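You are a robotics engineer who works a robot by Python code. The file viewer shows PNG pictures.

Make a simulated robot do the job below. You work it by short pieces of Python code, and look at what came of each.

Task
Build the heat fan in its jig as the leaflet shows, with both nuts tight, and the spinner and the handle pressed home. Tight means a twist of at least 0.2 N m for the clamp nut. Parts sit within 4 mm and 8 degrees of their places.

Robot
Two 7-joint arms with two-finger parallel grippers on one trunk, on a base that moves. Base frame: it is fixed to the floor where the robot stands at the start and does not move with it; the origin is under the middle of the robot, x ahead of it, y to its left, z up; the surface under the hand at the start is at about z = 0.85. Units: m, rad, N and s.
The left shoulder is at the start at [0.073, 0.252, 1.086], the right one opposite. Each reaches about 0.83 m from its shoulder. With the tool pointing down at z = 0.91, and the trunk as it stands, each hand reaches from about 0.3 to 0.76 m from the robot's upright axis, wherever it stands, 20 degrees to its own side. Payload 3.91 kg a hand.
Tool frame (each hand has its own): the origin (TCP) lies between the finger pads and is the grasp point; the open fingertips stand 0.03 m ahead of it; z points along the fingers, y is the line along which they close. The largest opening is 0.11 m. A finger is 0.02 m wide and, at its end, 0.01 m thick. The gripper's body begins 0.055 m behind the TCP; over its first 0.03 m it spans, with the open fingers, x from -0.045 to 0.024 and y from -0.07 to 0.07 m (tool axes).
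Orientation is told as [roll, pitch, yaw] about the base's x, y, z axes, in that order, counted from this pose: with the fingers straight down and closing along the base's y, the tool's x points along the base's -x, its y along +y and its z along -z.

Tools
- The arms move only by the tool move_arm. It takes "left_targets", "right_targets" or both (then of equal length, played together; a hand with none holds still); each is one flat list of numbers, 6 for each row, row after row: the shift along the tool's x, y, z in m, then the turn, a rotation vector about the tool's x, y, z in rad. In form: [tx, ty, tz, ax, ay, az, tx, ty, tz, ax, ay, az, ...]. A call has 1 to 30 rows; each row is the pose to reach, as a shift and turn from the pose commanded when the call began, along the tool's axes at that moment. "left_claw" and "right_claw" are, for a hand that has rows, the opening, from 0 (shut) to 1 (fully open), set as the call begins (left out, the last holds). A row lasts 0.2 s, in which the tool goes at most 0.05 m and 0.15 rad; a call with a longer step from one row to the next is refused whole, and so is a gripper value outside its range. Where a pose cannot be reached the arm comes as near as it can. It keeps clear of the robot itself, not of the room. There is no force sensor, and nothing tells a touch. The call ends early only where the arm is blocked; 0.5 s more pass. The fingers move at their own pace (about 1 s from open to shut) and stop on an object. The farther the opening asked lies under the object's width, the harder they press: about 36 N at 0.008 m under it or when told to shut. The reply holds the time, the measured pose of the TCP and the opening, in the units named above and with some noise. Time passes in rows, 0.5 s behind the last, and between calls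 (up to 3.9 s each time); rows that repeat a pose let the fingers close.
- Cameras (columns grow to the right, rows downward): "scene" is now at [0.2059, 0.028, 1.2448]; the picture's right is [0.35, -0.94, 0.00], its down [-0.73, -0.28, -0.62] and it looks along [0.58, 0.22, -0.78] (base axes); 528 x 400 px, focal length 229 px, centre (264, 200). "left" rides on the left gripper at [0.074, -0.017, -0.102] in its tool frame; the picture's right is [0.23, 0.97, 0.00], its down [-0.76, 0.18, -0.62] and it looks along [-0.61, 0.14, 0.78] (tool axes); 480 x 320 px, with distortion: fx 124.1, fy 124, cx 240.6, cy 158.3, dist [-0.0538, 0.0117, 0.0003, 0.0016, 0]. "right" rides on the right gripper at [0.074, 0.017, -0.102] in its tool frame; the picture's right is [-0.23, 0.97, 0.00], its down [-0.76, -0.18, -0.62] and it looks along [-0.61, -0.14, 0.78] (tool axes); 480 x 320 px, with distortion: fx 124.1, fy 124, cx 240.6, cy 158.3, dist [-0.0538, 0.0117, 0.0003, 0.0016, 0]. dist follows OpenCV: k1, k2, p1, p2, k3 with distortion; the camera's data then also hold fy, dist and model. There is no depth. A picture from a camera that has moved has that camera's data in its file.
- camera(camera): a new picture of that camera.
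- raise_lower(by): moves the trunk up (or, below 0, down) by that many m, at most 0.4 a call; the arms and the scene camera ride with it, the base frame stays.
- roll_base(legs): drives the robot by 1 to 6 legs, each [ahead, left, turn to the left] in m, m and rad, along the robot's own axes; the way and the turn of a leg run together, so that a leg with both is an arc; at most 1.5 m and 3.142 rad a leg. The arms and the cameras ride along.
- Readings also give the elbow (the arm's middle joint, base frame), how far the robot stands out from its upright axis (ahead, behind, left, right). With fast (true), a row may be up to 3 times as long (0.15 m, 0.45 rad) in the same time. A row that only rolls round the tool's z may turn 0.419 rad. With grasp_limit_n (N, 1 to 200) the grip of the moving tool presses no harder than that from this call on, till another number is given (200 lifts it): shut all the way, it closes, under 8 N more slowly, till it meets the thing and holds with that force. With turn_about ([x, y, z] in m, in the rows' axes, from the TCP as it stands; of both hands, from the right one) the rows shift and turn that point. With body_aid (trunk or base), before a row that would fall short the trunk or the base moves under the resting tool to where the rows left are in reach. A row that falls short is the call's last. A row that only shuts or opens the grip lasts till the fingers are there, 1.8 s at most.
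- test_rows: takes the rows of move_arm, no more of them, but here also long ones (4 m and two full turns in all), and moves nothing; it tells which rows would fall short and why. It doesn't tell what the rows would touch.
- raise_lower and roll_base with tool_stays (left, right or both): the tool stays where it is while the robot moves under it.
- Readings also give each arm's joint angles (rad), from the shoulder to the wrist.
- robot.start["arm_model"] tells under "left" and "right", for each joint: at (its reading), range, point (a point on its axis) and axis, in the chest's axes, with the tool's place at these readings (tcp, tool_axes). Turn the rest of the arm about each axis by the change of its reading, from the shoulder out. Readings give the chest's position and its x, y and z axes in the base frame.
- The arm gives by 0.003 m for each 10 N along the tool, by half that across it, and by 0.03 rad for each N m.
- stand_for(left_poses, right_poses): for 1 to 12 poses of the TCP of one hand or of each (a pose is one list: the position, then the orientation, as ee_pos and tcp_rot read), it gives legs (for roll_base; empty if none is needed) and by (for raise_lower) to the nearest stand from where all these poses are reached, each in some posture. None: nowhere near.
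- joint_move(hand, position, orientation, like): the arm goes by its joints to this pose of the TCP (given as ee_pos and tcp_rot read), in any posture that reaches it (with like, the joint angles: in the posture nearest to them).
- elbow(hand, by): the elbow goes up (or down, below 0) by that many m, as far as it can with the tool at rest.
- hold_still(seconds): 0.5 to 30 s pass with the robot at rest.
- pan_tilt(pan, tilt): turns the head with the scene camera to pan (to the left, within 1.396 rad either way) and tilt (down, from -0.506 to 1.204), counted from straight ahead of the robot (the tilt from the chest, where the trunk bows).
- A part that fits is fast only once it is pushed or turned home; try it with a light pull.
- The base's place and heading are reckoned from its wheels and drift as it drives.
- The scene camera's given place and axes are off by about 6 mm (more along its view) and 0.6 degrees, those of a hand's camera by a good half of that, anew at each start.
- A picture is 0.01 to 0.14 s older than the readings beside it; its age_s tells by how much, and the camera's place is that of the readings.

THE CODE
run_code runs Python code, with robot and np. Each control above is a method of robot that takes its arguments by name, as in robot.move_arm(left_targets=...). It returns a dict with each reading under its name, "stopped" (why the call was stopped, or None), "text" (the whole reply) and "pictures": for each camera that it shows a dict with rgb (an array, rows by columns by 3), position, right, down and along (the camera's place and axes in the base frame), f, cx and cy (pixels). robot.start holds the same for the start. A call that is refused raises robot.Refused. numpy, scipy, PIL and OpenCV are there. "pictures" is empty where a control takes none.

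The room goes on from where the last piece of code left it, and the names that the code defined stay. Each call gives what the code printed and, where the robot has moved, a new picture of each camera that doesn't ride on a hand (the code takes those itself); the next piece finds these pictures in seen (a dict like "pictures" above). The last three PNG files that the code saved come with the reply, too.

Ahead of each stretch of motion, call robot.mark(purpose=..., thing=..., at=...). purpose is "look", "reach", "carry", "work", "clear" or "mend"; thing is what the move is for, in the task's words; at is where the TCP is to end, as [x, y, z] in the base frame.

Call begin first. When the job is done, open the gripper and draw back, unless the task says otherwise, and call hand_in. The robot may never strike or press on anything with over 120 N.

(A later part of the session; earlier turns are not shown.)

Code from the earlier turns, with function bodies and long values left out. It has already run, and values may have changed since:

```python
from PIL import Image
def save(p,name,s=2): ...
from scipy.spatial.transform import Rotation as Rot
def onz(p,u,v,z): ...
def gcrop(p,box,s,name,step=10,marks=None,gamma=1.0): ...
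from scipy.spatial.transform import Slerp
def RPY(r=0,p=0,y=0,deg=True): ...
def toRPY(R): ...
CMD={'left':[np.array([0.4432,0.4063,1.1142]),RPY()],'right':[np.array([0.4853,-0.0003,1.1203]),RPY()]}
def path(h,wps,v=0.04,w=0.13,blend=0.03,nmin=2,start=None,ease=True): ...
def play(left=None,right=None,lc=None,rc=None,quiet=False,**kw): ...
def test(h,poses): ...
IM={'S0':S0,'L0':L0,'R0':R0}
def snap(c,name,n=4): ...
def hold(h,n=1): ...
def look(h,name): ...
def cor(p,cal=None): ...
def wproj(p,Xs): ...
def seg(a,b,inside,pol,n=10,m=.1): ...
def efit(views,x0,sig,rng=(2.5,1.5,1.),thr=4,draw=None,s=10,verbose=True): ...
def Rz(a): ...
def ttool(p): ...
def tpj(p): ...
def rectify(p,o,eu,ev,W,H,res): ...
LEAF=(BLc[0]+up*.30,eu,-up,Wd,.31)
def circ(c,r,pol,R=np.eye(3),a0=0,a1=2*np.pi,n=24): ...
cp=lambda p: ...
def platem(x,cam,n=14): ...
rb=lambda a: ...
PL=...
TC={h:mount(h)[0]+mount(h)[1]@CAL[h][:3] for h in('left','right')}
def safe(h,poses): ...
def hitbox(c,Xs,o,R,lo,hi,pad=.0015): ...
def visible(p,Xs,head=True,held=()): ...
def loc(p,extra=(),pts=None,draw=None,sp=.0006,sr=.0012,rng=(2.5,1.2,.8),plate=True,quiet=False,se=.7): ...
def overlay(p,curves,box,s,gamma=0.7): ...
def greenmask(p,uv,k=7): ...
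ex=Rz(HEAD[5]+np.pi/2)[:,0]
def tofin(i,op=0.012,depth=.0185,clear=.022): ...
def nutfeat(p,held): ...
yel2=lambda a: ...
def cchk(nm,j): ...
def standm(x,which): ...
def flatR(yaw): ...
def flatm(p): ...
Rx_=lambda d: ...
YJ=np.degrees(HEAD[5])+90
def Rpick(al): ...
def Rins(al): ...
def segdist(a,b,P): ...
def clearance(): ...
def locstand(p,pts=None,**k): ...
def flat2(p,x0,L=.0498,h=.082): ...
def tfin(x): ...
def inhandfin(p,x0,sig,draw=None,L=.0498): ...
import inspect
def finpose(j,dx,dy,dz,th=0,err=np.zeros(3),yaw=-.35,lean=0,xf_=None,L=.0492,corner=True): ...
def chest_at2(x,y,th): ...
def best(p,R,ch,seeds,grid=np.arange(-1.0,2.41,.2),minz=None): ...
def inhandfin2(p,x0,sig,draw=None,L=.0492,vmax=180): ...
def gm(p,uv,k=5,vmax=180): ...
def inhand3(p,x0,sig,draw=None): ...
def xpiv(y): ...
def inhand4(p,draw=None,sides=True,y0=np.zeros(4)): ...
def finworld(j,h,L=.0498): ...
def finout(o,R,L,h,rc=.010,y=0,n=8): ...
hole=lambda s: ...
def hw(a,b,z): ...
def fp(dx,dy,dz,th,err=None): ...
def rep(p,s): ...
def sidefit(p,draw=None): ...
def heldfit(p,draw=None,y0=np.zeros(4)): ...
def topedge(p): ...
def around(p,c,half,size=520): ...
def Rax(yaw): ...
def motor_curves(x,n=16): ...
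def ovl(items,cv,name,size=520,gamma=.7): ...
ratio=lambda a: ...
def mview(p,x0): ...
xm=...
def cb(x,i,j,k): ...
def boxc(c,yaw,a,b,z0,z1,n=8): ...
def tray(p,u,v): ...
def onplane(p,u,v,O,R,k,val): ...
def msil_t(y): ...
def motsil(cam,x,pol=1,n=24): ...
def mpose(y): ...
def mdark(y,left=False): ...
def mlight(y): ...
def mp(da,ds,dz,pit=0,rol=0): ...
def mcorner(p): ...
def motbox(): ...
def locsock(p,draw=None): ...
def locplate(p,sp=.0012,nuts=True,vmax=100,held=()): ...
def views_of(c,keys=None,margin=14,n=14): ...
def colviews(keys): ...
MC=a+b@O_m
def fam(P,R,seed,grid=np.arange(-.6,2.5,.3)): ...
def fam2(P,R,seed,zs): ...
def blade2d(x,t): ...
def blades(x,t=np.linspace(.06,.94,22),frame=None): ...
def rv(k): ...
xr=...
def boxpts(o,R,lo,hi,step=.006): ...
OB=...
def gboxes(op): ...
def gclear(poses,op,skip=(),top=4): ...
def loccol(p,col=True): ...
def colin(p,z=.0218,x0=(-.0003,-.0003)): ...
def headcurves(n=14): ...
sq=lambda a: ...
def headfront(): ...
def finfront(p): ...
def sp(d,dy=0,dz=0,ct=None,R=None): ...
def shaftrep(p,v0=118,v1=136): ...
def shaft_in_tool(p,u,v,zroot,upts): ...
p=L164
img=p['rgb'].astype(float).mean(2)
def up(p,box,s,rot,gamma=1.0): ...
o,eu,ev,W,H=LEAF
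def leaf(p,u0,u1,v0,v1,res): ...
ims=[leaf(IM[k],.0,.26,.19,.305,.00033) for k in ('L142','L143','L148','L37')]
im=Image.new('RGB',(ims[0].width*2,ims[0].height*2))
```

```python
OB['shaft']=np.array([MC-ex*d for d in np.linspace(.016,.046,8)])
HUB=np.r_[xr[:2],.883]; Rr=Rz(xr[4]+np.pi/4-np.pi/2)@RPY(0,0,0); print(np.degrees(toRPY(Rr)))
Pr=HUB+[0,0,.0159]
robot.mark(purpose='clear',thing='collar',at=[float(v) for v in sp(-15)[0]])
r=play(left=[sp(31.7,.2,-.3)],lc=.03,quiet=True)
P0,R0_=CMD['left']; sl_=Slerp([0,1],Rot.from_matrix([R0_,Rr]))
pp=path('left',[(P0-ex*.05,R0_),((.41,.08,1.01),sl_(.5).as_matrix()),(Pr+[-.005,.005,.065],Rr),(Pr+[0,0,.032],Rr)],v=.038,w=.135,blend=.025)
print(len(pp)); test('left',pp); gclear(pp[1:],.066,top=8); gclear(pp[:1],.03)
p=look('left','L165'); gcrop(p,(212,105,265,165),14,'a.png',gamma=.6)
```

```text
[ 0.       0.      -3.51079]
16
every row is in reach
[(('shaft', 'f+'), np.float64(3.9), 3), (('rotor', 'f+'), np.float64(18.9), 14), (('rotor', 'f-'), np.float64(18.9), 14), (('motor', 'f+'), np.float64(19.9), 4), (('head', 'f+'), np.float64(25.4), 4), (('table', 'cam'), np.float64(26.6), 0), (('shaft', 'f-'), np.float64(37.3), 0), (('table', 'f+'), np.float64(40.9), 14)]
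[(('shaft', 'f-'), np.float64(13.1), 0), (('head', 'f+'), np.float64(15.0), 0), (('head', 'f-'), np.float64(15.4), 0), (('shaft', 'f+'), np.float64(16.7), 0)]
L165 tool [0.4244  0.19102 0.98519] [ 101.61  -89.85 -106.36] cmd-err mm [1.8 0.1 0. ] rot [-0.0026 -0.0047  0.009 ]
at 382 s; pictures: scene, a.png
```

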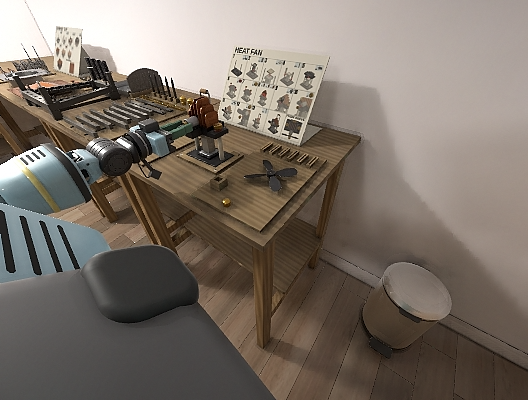

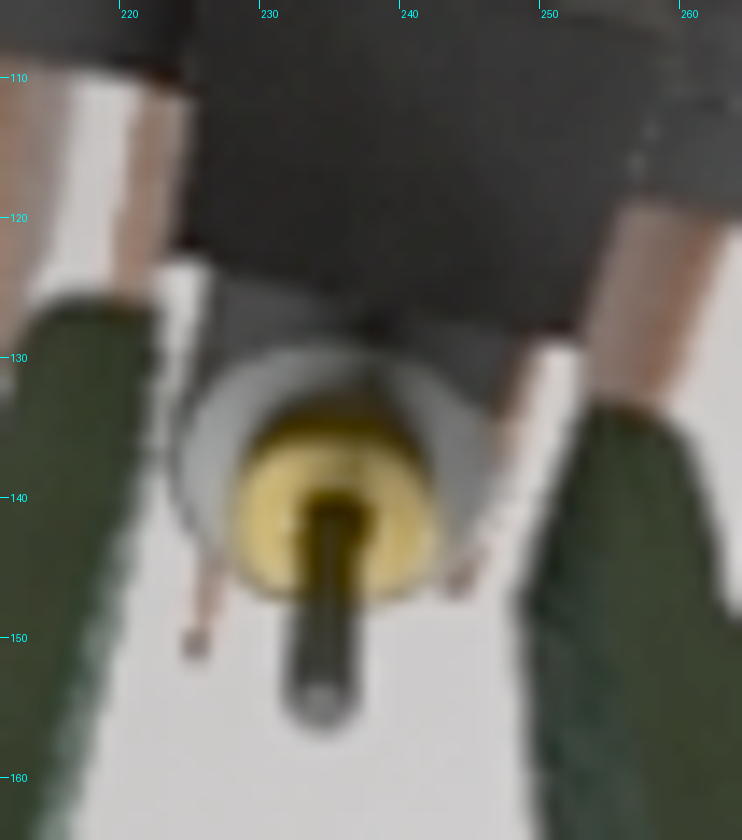

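```python
pp=path('left',[(P0-ex*.062,R0_),((.395,.085,1.015),sl_(.45).as_matrix()),(Pr+[-.005,.005,.065],Rr),(Pr+[0,0,.032],Rr)],v=.038,w=.135,blend=.018)
dense=[(pp[i][0]*(1-t)+pp[i+1][0]*t,pp[i][1]) for i in range(len(pp)-1) for t in (0,.5)]
gclear(dense,.066,top=5); safe('left',pp)
robot.mark(purpose='reach',thing='rotor',at=[float(v) for v in Pr])
r=play(left=pp,lc=.066); clearance()
p=look('left','L166'); save(p,'a.png',3); s=snap('scene','S166'); gcrop(s,(160,95,230,150),16,'b.png',gamma=.8)
```

```text
[(('shaft', 'f+'), np.float64(11.6), 8), (('head', 'f-'), np.float64(22.9), 0), (('rotor', 'f-'), np.float64(24.0), 29), (('head', 'f+'), np.float64(24.1), 0), (('rotor', 'f+'), np.float64(24.4), 29)]
left pos [ 0.5025 -0.063   0.9302] err mm [ 1.8  1.3 -0.7] rot err [-0.007 -0.005  0.007] open 0.0661 q [-0.726, 2.225, 1.196, 1.237, 1.791, -1.497, 0.473]
t 386.0 stopped None chest [-0.1296, -0.3615, 1.0887] base [-0.1812, -0.3489, -0.246]
elbow [0.221 0.068 1.134] wrist [ 0.501 -0.061  1.12 ] forearm axis to fins 0.217
L166 tool [ 0.5019  -0.06271  0.93169] [-0.48 -0.25 -3.03] cmd-err mm [1.2 1.6 0.8] rot [-0.0087 -0.0039  0.0084]
at 386 s; pictures: scene, a.png, b.png
```

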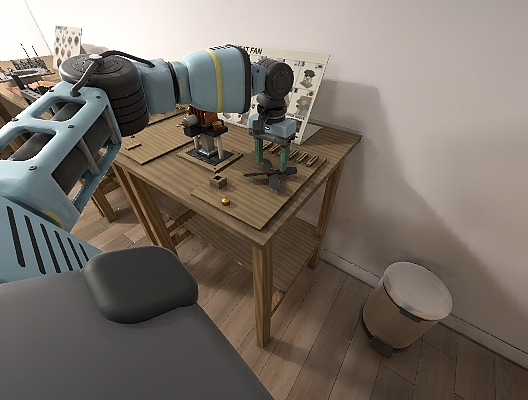

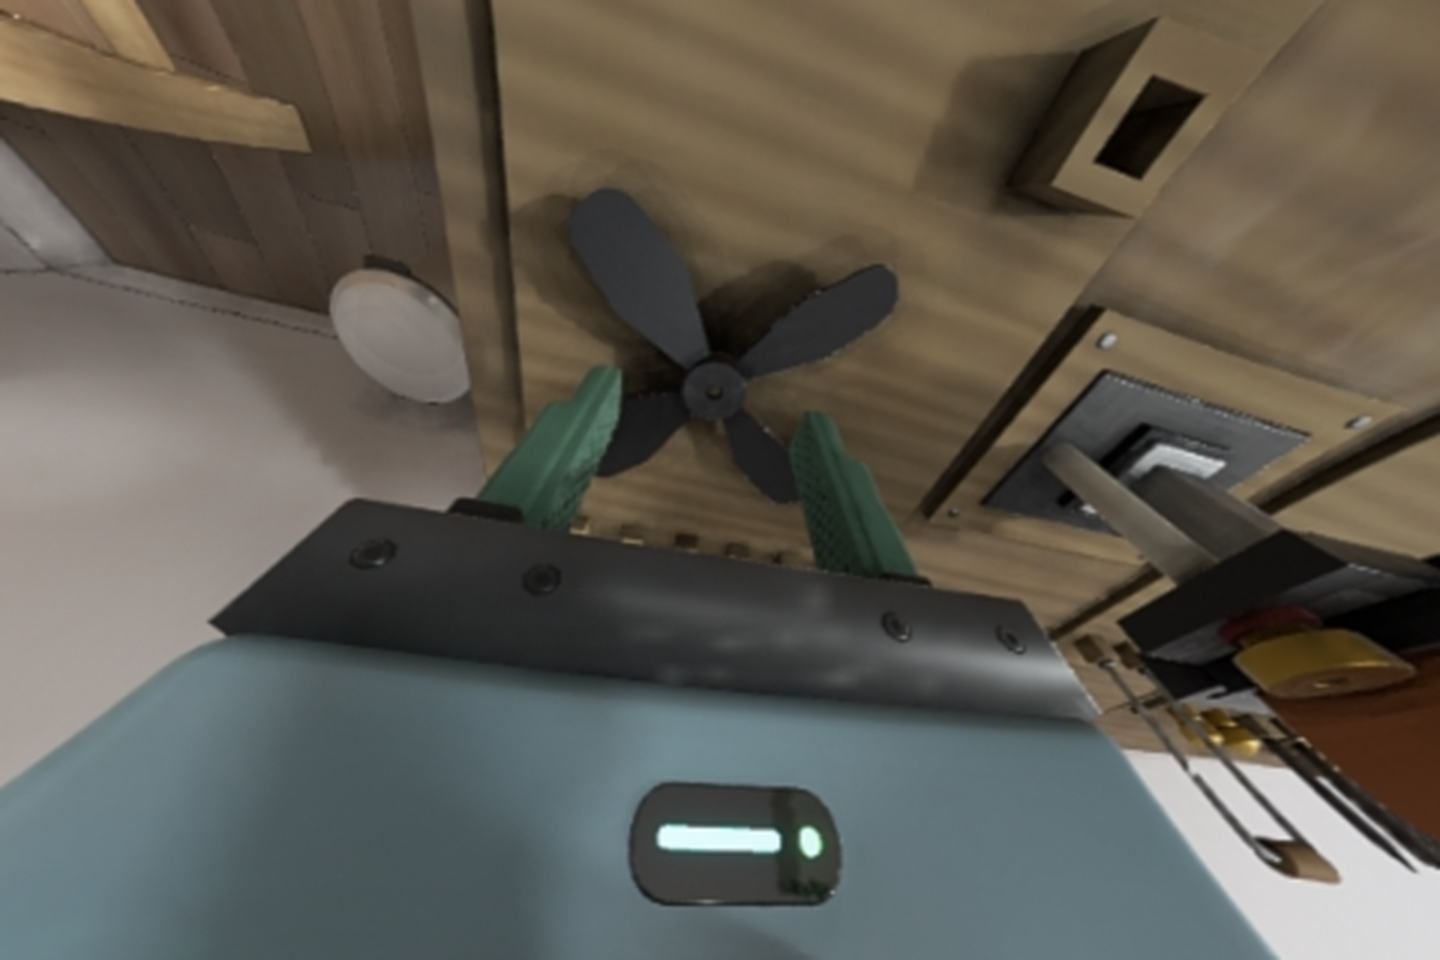

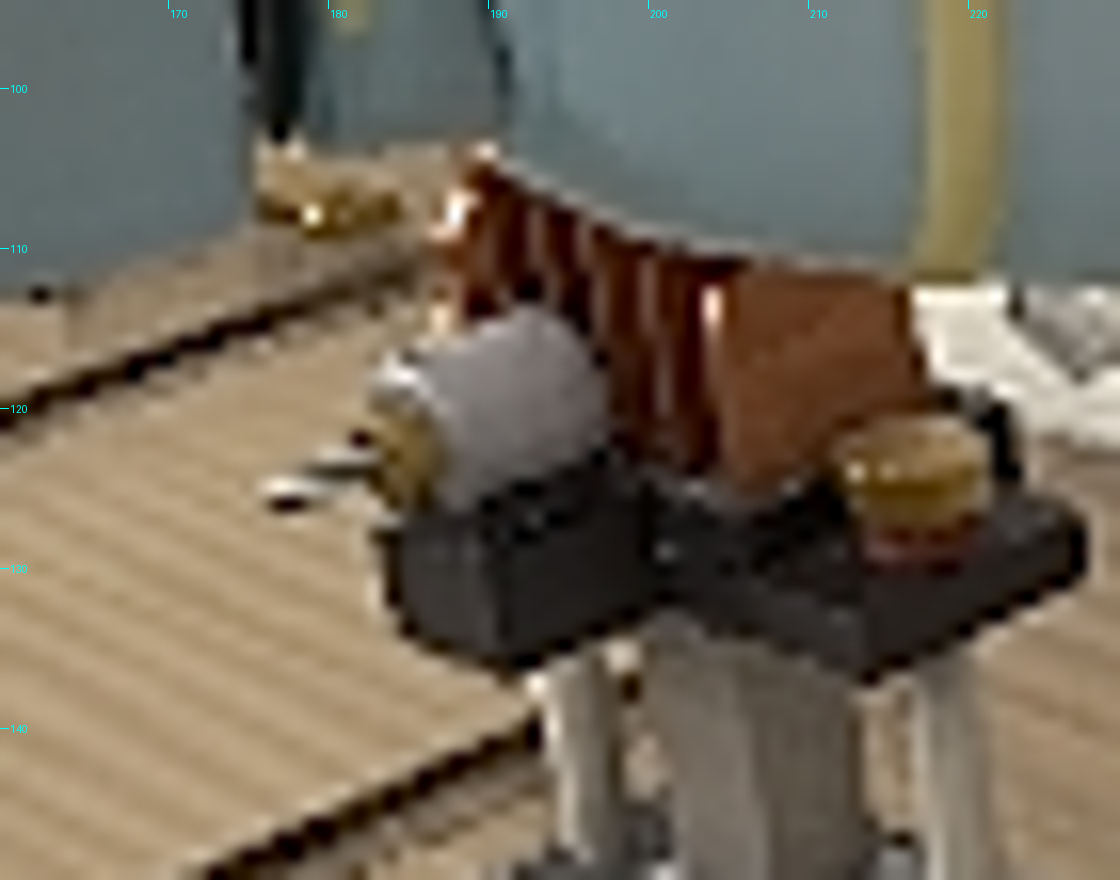

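```python
p=L166
def cradlefeat():
    f=lambda a,s_:np.r_[xm[:2],0]+Rz(xm[3])@[a,s_-.0002,.8843]
    return np.vstack([seg(f(*A),f(*B),f((A[0]+B[0])/4,(A[1]+B[1])/4),1,5,.2) for A,B in (((-.0089,-.0089),(.0089,-.0089)),((.0089,-.0089),(.0089,.0089)),((.0089,.0089),(-.0089,.0089)),((-.0089,.0089),(-.0089,-.0089)))])
def locrot(p,rotor=True):
    Mp=platem(PL,cp(p),24); uv=wproj(p,Mp[:,:3]); Mp=Mp[visible(p,Mp[:,:3])&greenmask(p,uv,5)]
    Mb=blades(xr); uv=wproj(p,Mb[:,:3]); Mb=Mb[visible(p,Mb[:,:3])&greenmask(p,uv,6)]
    loc(p,[(rb,Mp),('g',cradlefeat())]+([(rb,Mb)] if rotor else []),plate=False,sp=.0015,sr=.0015,rng=(3,1.5,1))
locrot(p); a,b=ttool(p); print('hub in tool',b.T@(HUB-a))
cv=[circ(HUB,.0135,0)[:,:3],circ(HUB-[0,0,.0086],.0135,0)[:,:3],circ(HUB,.003,0,n=12)[:,:3],blades(xr,np.linspace(0,1,30))[:,:3]]
overlay(p,cv,(215,105,262,152),16,gamma=.4).save('a.png')
im=Image.new('RGB',(1500,750)); im.paste(overlay(L153,cv,(50,33,95,75),16,gamma=.4),(0,0)); im.paste(overlay(L150,cv,(160,130,200,170),18,gamma=.4),(750,0)); im.save('b.png')
```

```text
L166 shift [-0.5 -1.1 -1.9] [ 0.0008 -0.0009 -0.0009] n [52, 20, 48] med px 0.19 
  true tool [ 0.5015  -0.06381  0.9299 ] [-0.43 -0.3  -3.08] minus cmd [ 0.8  0.5 -1. ]
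hub in tool [ 0.00106 -0.00021  0.0469 ]
at 386 s; pictures: a.png, b.png
```

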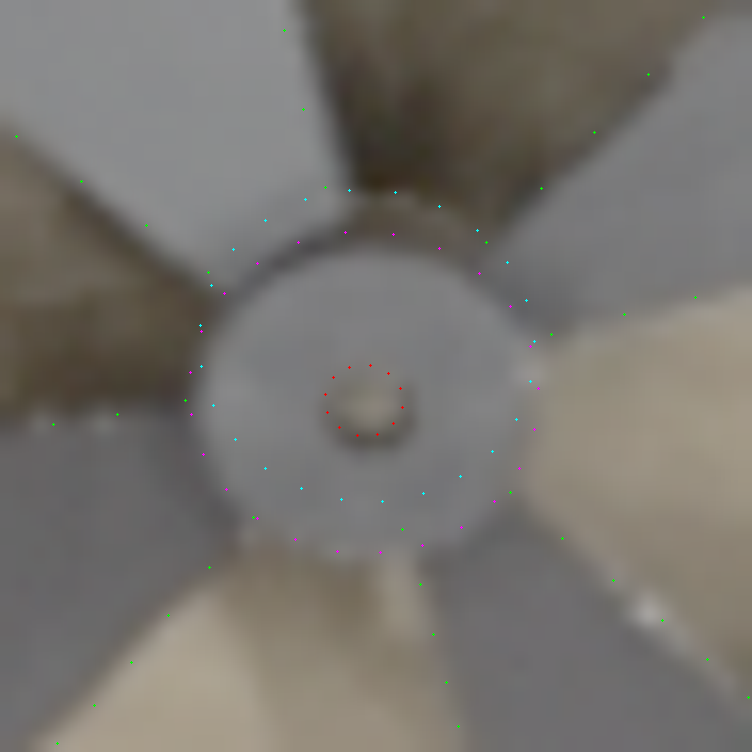

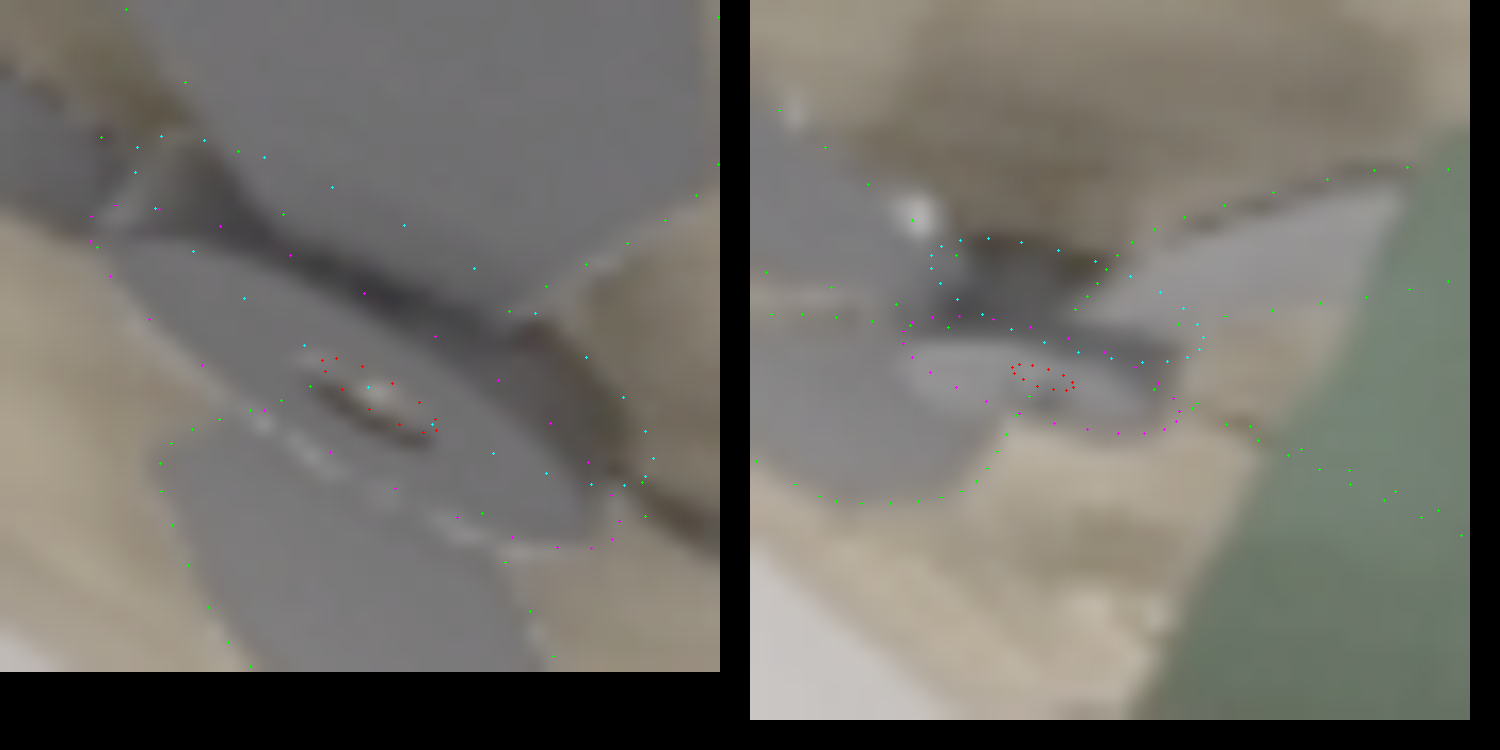

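```python
print(onz(cor(p),237.6,130.0,.884))
xh=efit([(L166,'g',lambda x:circ(x[:3],x[3],-1,a0=np.pi-.9,a1=np.pi+.9,n=10)),(L166,rb,lambda x:np.vstack([circ(x[:3],x[3],1,a0=a0-.25,a1=a0+.25,n=4) for a0 in (-.06,np.pi/2-.06)])),(L153,'g',lambda x:circ(x[:3],x[3],-1,a0=1.2,a1=3.4,n=10)),(L150,'g',lambda x:circ(x[:3],x[3],-1,a0=1.8,a1=3.6,n=8))],[*HUB[:2],.884,.013],[.0005,.0005,.002,.001],rng=(1.5,1,1),thr=1.2)
HUB=np.r_[xr[:2],.884]
E2=np.array([.0008,.0005,-.0008]); ER3=Rot.from_rotvec([-.0075,-.005,.0075]).as_matrix()
Pt=np.r_[HUB[:2],.8988]-Rr@[0,-.00035,0]
r=play(left=path('left',[(Pt-E2,ER3.T@Rr)],v=.011),lc=.054)
p=look('left','L167'); locrot(p); a,b=ttool(p); print('hub in tool',b.T@(HUB-a))
gcrop(p,(185,95,295,180),13,'a.png',gamma=.5)
```

```text
[ 0.50067 -0.06385  0.884  ]
fit [ 0.50001 -0.06333  0.8852   0.01226] sd [0.00015 0.00014 0.00015 0.00011] n [10, 7, 10, 8] rms px 0.21
left pos [ 0.5017 -0.064   0.8996] err mm [ 1.8  0.5 -0. ] rot err [-0.009 -0.006  0.007] open 0.0539 q [-0.771, 2.229, 1.175, 1.243, 1.782, -1.438, 0.469]
t 387.3 stopped None chest [-0.1295, -0.3614, 1.0887] base [-0.1812, -0.3489, -0.246]
L167 tool [ 0.50126 -0.06362  0.90084] [-0.12  0.02 -3.55] cmd-err mm [1.4 0.9 1.2] rot [-0.0095 -0.0045  0.0068]
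L167 shift [ 0.2 -0.5 -1.8] [ 0.0004 -0.0009 -0.0007] n [46, 19, 35] med px 0.20 
  true tool [ 0.50158 -0.06411  0.89907] [-0.09 -0.03 -3.59] minus cmd [ 1.7  0.4 -0.5]
hub in tool [ 0.00092 -0.00026  0.01507]
at 387 s; pictures: scene, a.png
```

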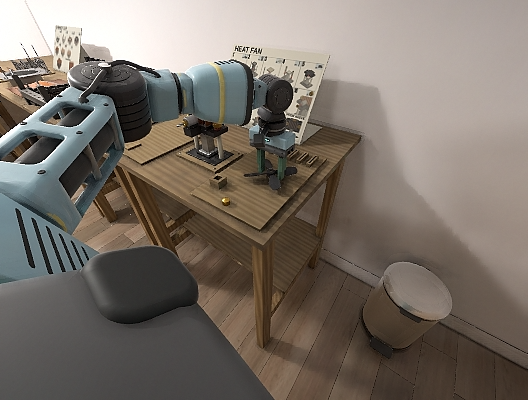

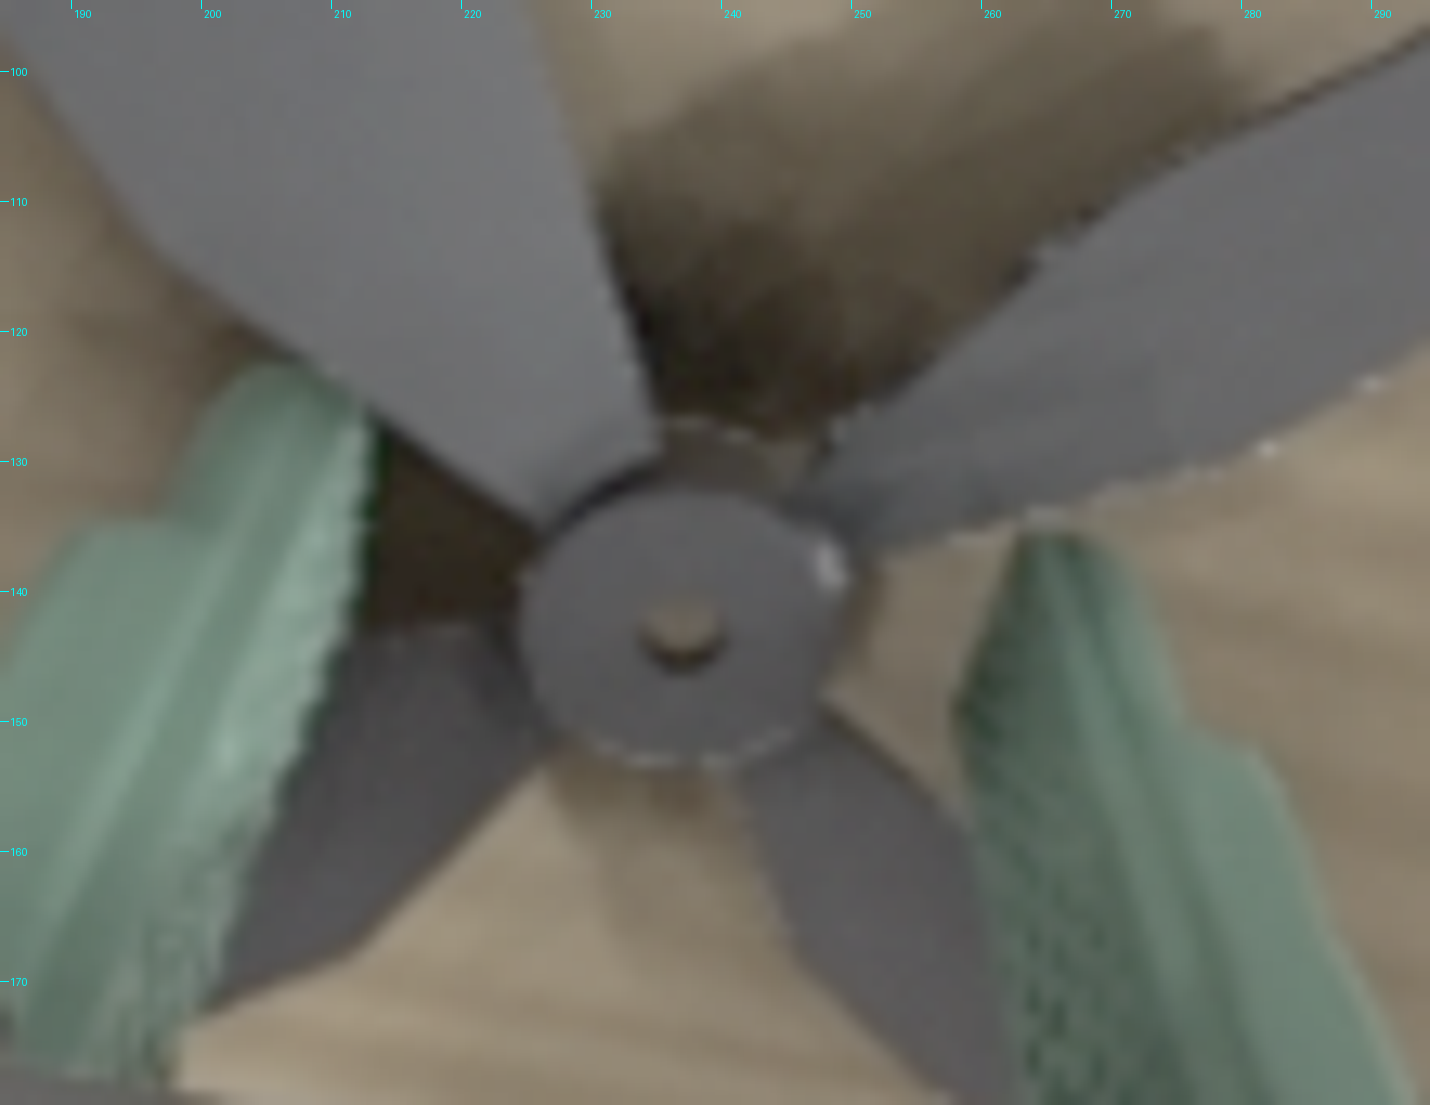

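```python
r=play(left=[(CMD['left'][0]+[-.0008,0,-.0002],CMD['left'][1])],lc=0,grasp_limit_n=18)
r=play(left=hold('left'))
p=look('left','L168'); locrot(p,rotor=False); a,b=ttool(p); print('hub in tool',b.T@(HUB-a))
gcrop(p,(185,95,295,180),13,'a.png',gamma=.5,marks=wproj(p,np.vstack([blades(xr,np.linspace(0,1,40))[:,:3],circ(HUB,.013,0)[:,:3]])))
```

```text
left pos [ 0.5001 -0.0645  0.9001] err mm [ 1.  -0.   0.7] rot err [-0.002 -0.001  0.008] open 0.0407 q [-0.77, 2.232, 1.171, 1.244, 1.78, -1.443, 0.475]
t 392.5 stopped None chest [-0.1295, -0.3614, 1.0887] base [-0.1812, -0.3489, -0.246]
left pos [ 0.5001 -0.0645  0.9001] err mm [ 1.  -0.   0.7] rot err [-0.002 -0.001  0.008] open 0.0407 q [-0.77, 2.232, 1.171, 1.244, 1.78, -1.443, 0.475]
t 393.0 stopped None chest [-0.1295, -0.3614, 1.0887] base [-0.1812, -0.3489, -0.246]
L168 tool [ 0.50177 -0.06384  0.89995] [ 0.28  0.26 -3.51] cmd-err mm [2.7 0.6 0.6] rot [-0.0024 -0.0008  0.0075]
L168 shift [-0.2 -0.4 -1.2] [-0.0003  0.0002  0.0003] n [46, 20] med px 0.15 
  true tool [ 0.50151 -0.06425  0.89875] [ 0.26  0.27 -3.49] minus cmd [ 2.4  0.2 -0.7]
hub in tool [ 0.00079 -0.0002   0.01475]
at 395 s; pictures: scene, a.png
```

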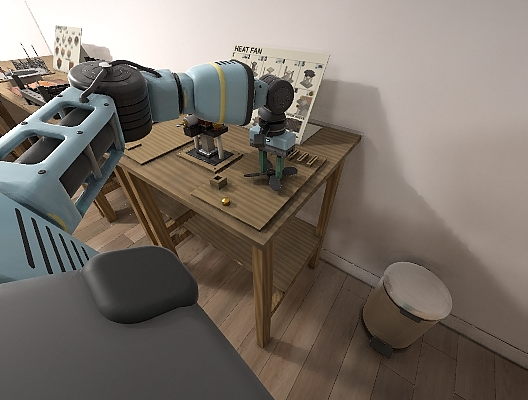

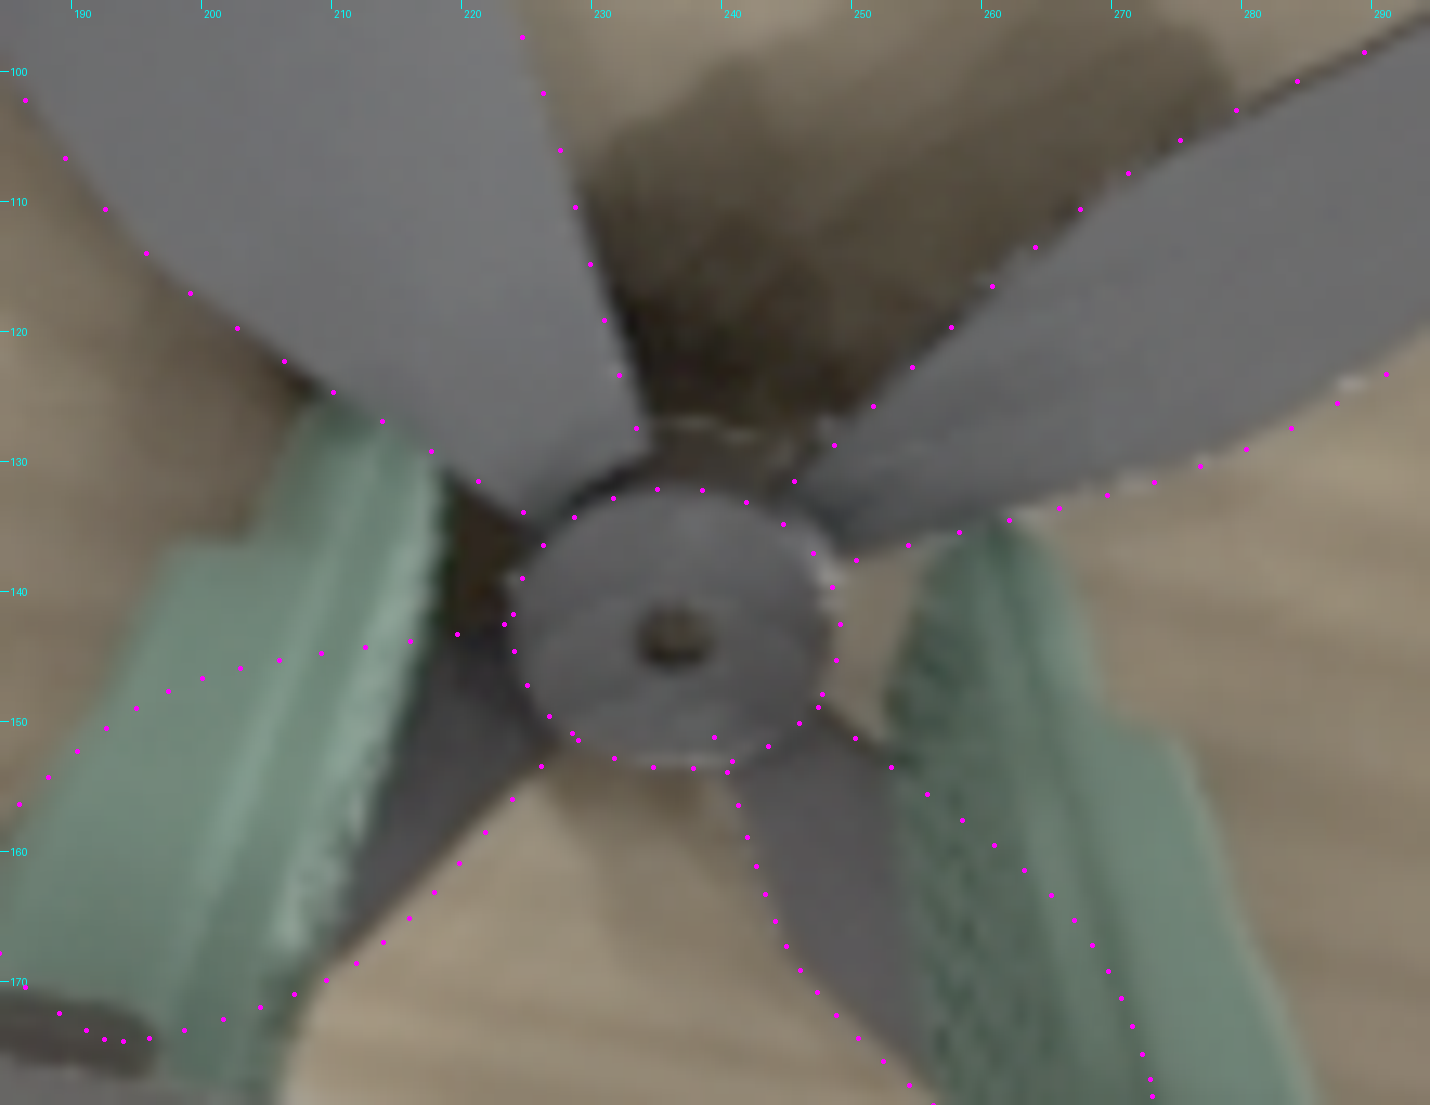

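```python
robot.mark(purpose='carry',thing='rotor',at=[float(v) for v in MC-ex*.049])
r=play(left=path('left',[(CMD['left'][0]+[0,0,.022],None)],v=.009))
p=look('left','L169')
a,b=ttool(L168); RO=b.T@(np.r_[xr[:2],xr[2]]-a); RR=b.T   # rotor frame (origin 1 mm under the hub's top) in the tool
def rpose(y): return RO+y[:3], Rot.from_rotvec(y[3:6]).as_matrix()@RR
def rotin(p,y0=np.zeros(6),draw=None,ch_=rb,pol=1,sig=(.002,.002,.0006,.05,.05,.05),extra=None):
    def f(y):
        M=blades(xr,np.linspace(.03,.97,34),frame=rpose(y)); M[:,9]=pol; return M
    M=f(y0); uv=tpj(p)(0,M[:,:3]); m=gm(p,uv,6,vmax=172)
    c=TC['left']; o=p['read']['left_opening']/2
    for lo,hi in [([-.012,o,-.06],[.012,o+.017,.03]),([-.012,-o-.017,-.06],[.012,-o,.03])]: m&=~hitbox(c,M[:,:3],np.zeros(3),np.eye(3),lo,hi)
    if extra is not None: m&=extra(uv)
    y=efit([(p,ch_,lambda y:f(y)[m],tpj(p))],y0,sig,rng=(2.5,1.5,1),thr=2,draw=draw)
    O,R=rpose(y); print('  hub top',(O+R[:,2]*.001)*1e3,'axis',-R[:,2]); return y
y0_=rotin(L167); y1_=rotin(L168); y2_=rotin(p,draw='a.png')
```

```text
left pos [ 0.5008 -0.0646  0.9211] err mm [ 1.7 -0.1 -0.3] rot err [-0.002 -0.001  0.008] open 0.0407 q [-0.731, 2.232, 1.173, 1.239, 1.791, -1.484, 0.469]
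t 396.7 stopped None chest [-0.1295, -0.3614, 1.0887] base [-0.1812, -0.3489, -0.246]
L169 tool [ 0.50122 -0.06394  0.92079] [ 0.24  0.3  -3.62] cmd-err mm [ 2.1  0.5 -0.6] rot [-0.0029 -0.      0.0055]
fit [-0.0003   0.       0.00099 -0.00736  0.01977 -0.00373] sd [0.00007 0.00009 0.00016 0.00466 0.00366 0.00146] n [70] rms px 0.43
  hub top [ 0.46403 -0.20339 15.73961] axis [0.01509 0.00288 0.99988]
fit [-0.00018 -0.00076  0.00066 -0.00354  0.01342 -0.01157] sd [0.00007 0.00011 0.00021 0.00491 0.00473 0.00136] n [67] rms px 0.41
  hub top [ 0.58834 -0.95732 15.40401] axis [ 0.00871 -0.00095  0.99996]
fit [-0.00037 -0.00053  0.00133 -0.00798  0.01    -0.00938] sd [0.00008 0.0001  0.00021 0.00468 0.00458 0.00141] n [73] rms px 0.45
  hub top [ 0.40283 -0.73902 16.08019] axis [0.00532 0.00351 0.99998]
at 399 s; pictures: scene, a.png
```

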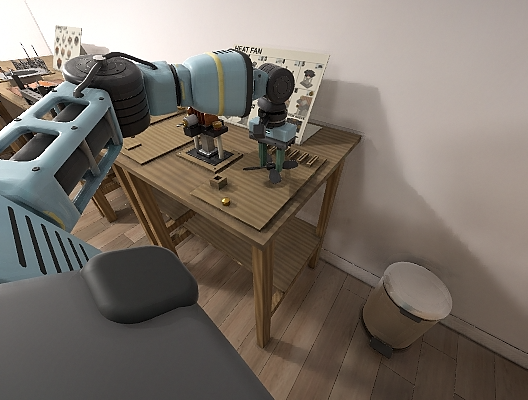

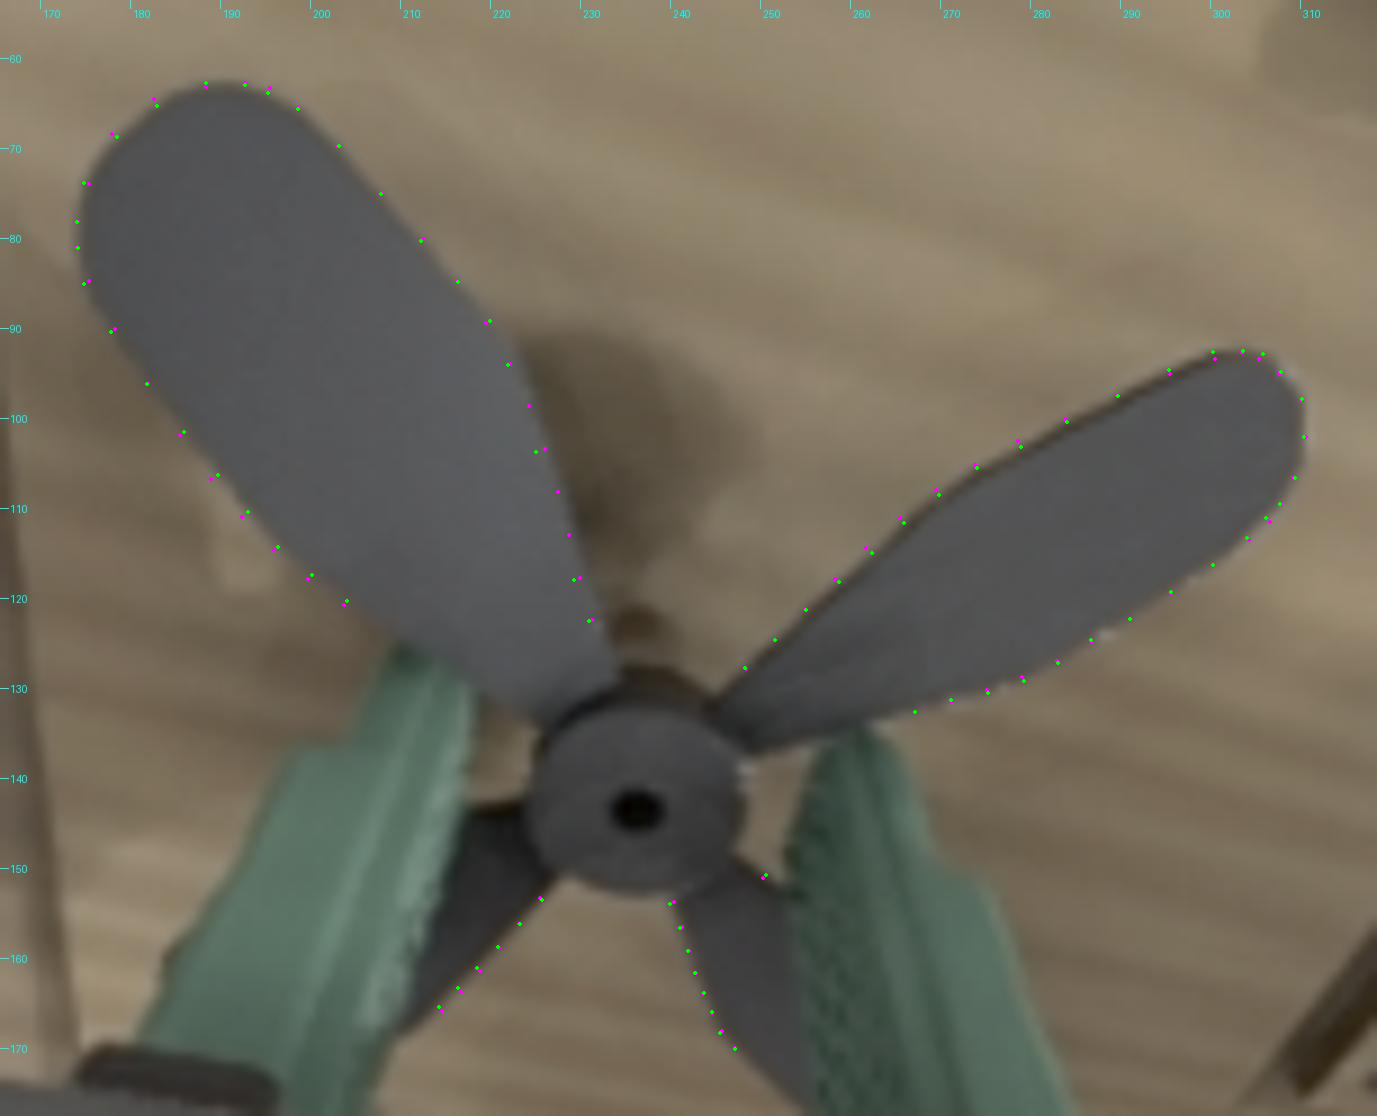

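```python
p2=look('left','L170'); y3_=rotin(p2)
for q in (L169,p2): efit([(q,'g',lambda x:circ(np.r_[x[:2],.0152],x[2],1,n=16),tpj(q))],[.0005,-.0005,.003],[.002,.002,.001],rng=(1.5,1,1),thr=2)
print(np.abs(p2['rgb'].astype(float)-L169['rgb']).mean())
```

```text
L170 tool [ 0.50122 -0.06394  0.92079] [ 0.25  0.3  -3.62] cmd-err mm [ 2.2  0.5 -0.6] rot [-0.0029 -0.0001  0.0055]
fit [-0.00036 -0.0005   0.00127 -0.00681  0.0088  -0.00909] sd [0.00008 0.0001  0.00021 0.00467 0.00459 0.0014 ] n [70] rms px 0.43
  hub top [ 0.41479 -0.70764 16.0137 ] axis [0.00412 0.00234 0.99999]
fit [ 0.00036 -0.00032  0.00302] sd [0.00011 0.0001  0.00007] n [16] rms px 0.08
fit [ 0.00037 -0.00031  0.003  ] sd [0.00011 0.0001  0.00007] n [16] rms px 0.09
2.9246484375
at 402 s; pictures: none, as the robot has not moved
```

```python
CTr=np.array([.0003,-.0003,.0254])
HP=blades(xr,np.linspace(0,1,24),frame=rpose(y3_))[:,:3]
from scipy.spatial import cKDTree
OB['collar']=np.vstack([circ(MC-ex*d,.008,0,Rax(np.radians(YJ)),n=12)[:,:3] for d in (.016,.024)])
def hclear(poses,pts,skip=()):
    res={}
    for k,Q in OB.items():
        if k in skip: continue
        t=cKDTree(Q); d=[t.query(P_+pts@R_.T)[0].min() for P_,R_ in poses]; res[k]=(round(min(d)*1e3,1),int(np.argmin(d)))
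    d=[(P_+pts@R_.T)[:,2].min()-.86 for P_,R_ in poses]; res['table']=(round(min(d)*1e3,1),int(np.argmin(d)))
    print(sorted(res.items(),key=lambda t:t[1][0])[:5])
P0,R0_=CMD['left']; Ph,Rh3=sp(-14,0,-.3,ct=CTr); sl_=Slerp([0,1],Rot.from_matrix([R0_,Rh3]))
pp=path('left',[((.48,-.055,.975),sl_(.12).as_matrix()),((.375,.04,1.005),sl_(.7).as_matrix()),(Ph-ex*.03,Rh3),(Ph,Rh3)],v=.03,w=.12,blend=.03)
print(len(pp)); test('left',pp); gclear(pp,.041,skip=('rotor',)); hclear(pp,HP,skip=('rotor',))
```

```text
18
every row is in reach
[(('shaft', 'f-'), np.float64(22.3), 17), (('shaft', 'f+'), np.float64(24.6), 17), (('table', 'cam'), np.float64(26.2), 16), (('collar', 'f-'), np.float64(35.4), 17)]
[('shaft', (np.float64(22.1), 17)), ('collar', (np.float64(40.5), 17)), ('head', (np.float64(43.3), 17)), ('table', (np.float64(46.8), 0)), ('motor', (np.float64(47.8), 17))]
at 404 s; pictures: scene
```

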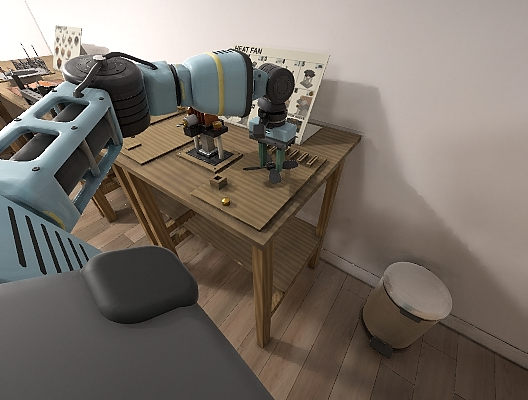

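```python
r=play(left=pp); clearance()
p=look('left','L171'); save(p,'a.png',3); gcrop(p,(218,105,260,160),22,'b.png',gamma=.5,step=2)
yy=rotin(p,y3_,ch_=lambda a:a[...,1],extra=lambda uv:(uv[:,0]<215)|(uv[:,0]>262))
s=snap('scene','S171'); gcrop(s,(135,85,235,175),11,'c.png',gamma=.8)
```

```text
left pos [0.3806 0.1932 0.9854] err mm [-0.6 -0.7 -0.6] rot err [-0.005 -0.006  0.011] open 0.0403 q [-0.642, 0.997, 1.124, 1.915, 1.016, 0.049, 0.321]
t 410.2 stopped None chest [-0.1286, -0.3617, 1.0874] base [-0.1812, -0.3489, -0.246]
elbow [-0.115  0.201  1.006] wrist [0.192 0.209 0.986] forearm axis to fins 0.304
L171 tool [0.38197 0.19395 0.98668] [-65.67 -89.98  60.93] cmd-err mm [0.7 0.  0.7] rot [-0.0054 -0.0038  0.0093]
fit [-0.00024 -0.00038  0.00162 -0.01842  0.00429 -0.01501] sd [0.00008 0.00022 0.00033 0.00728 0.0072  0.00159] n [47] rms px 0.39
  hub top [ 0.53986 -0.59579 16.37165] axis [-0.00032  0.014    0.9999 ]
at 415 s; pictures: scene, a.png, b.png, c.png
```

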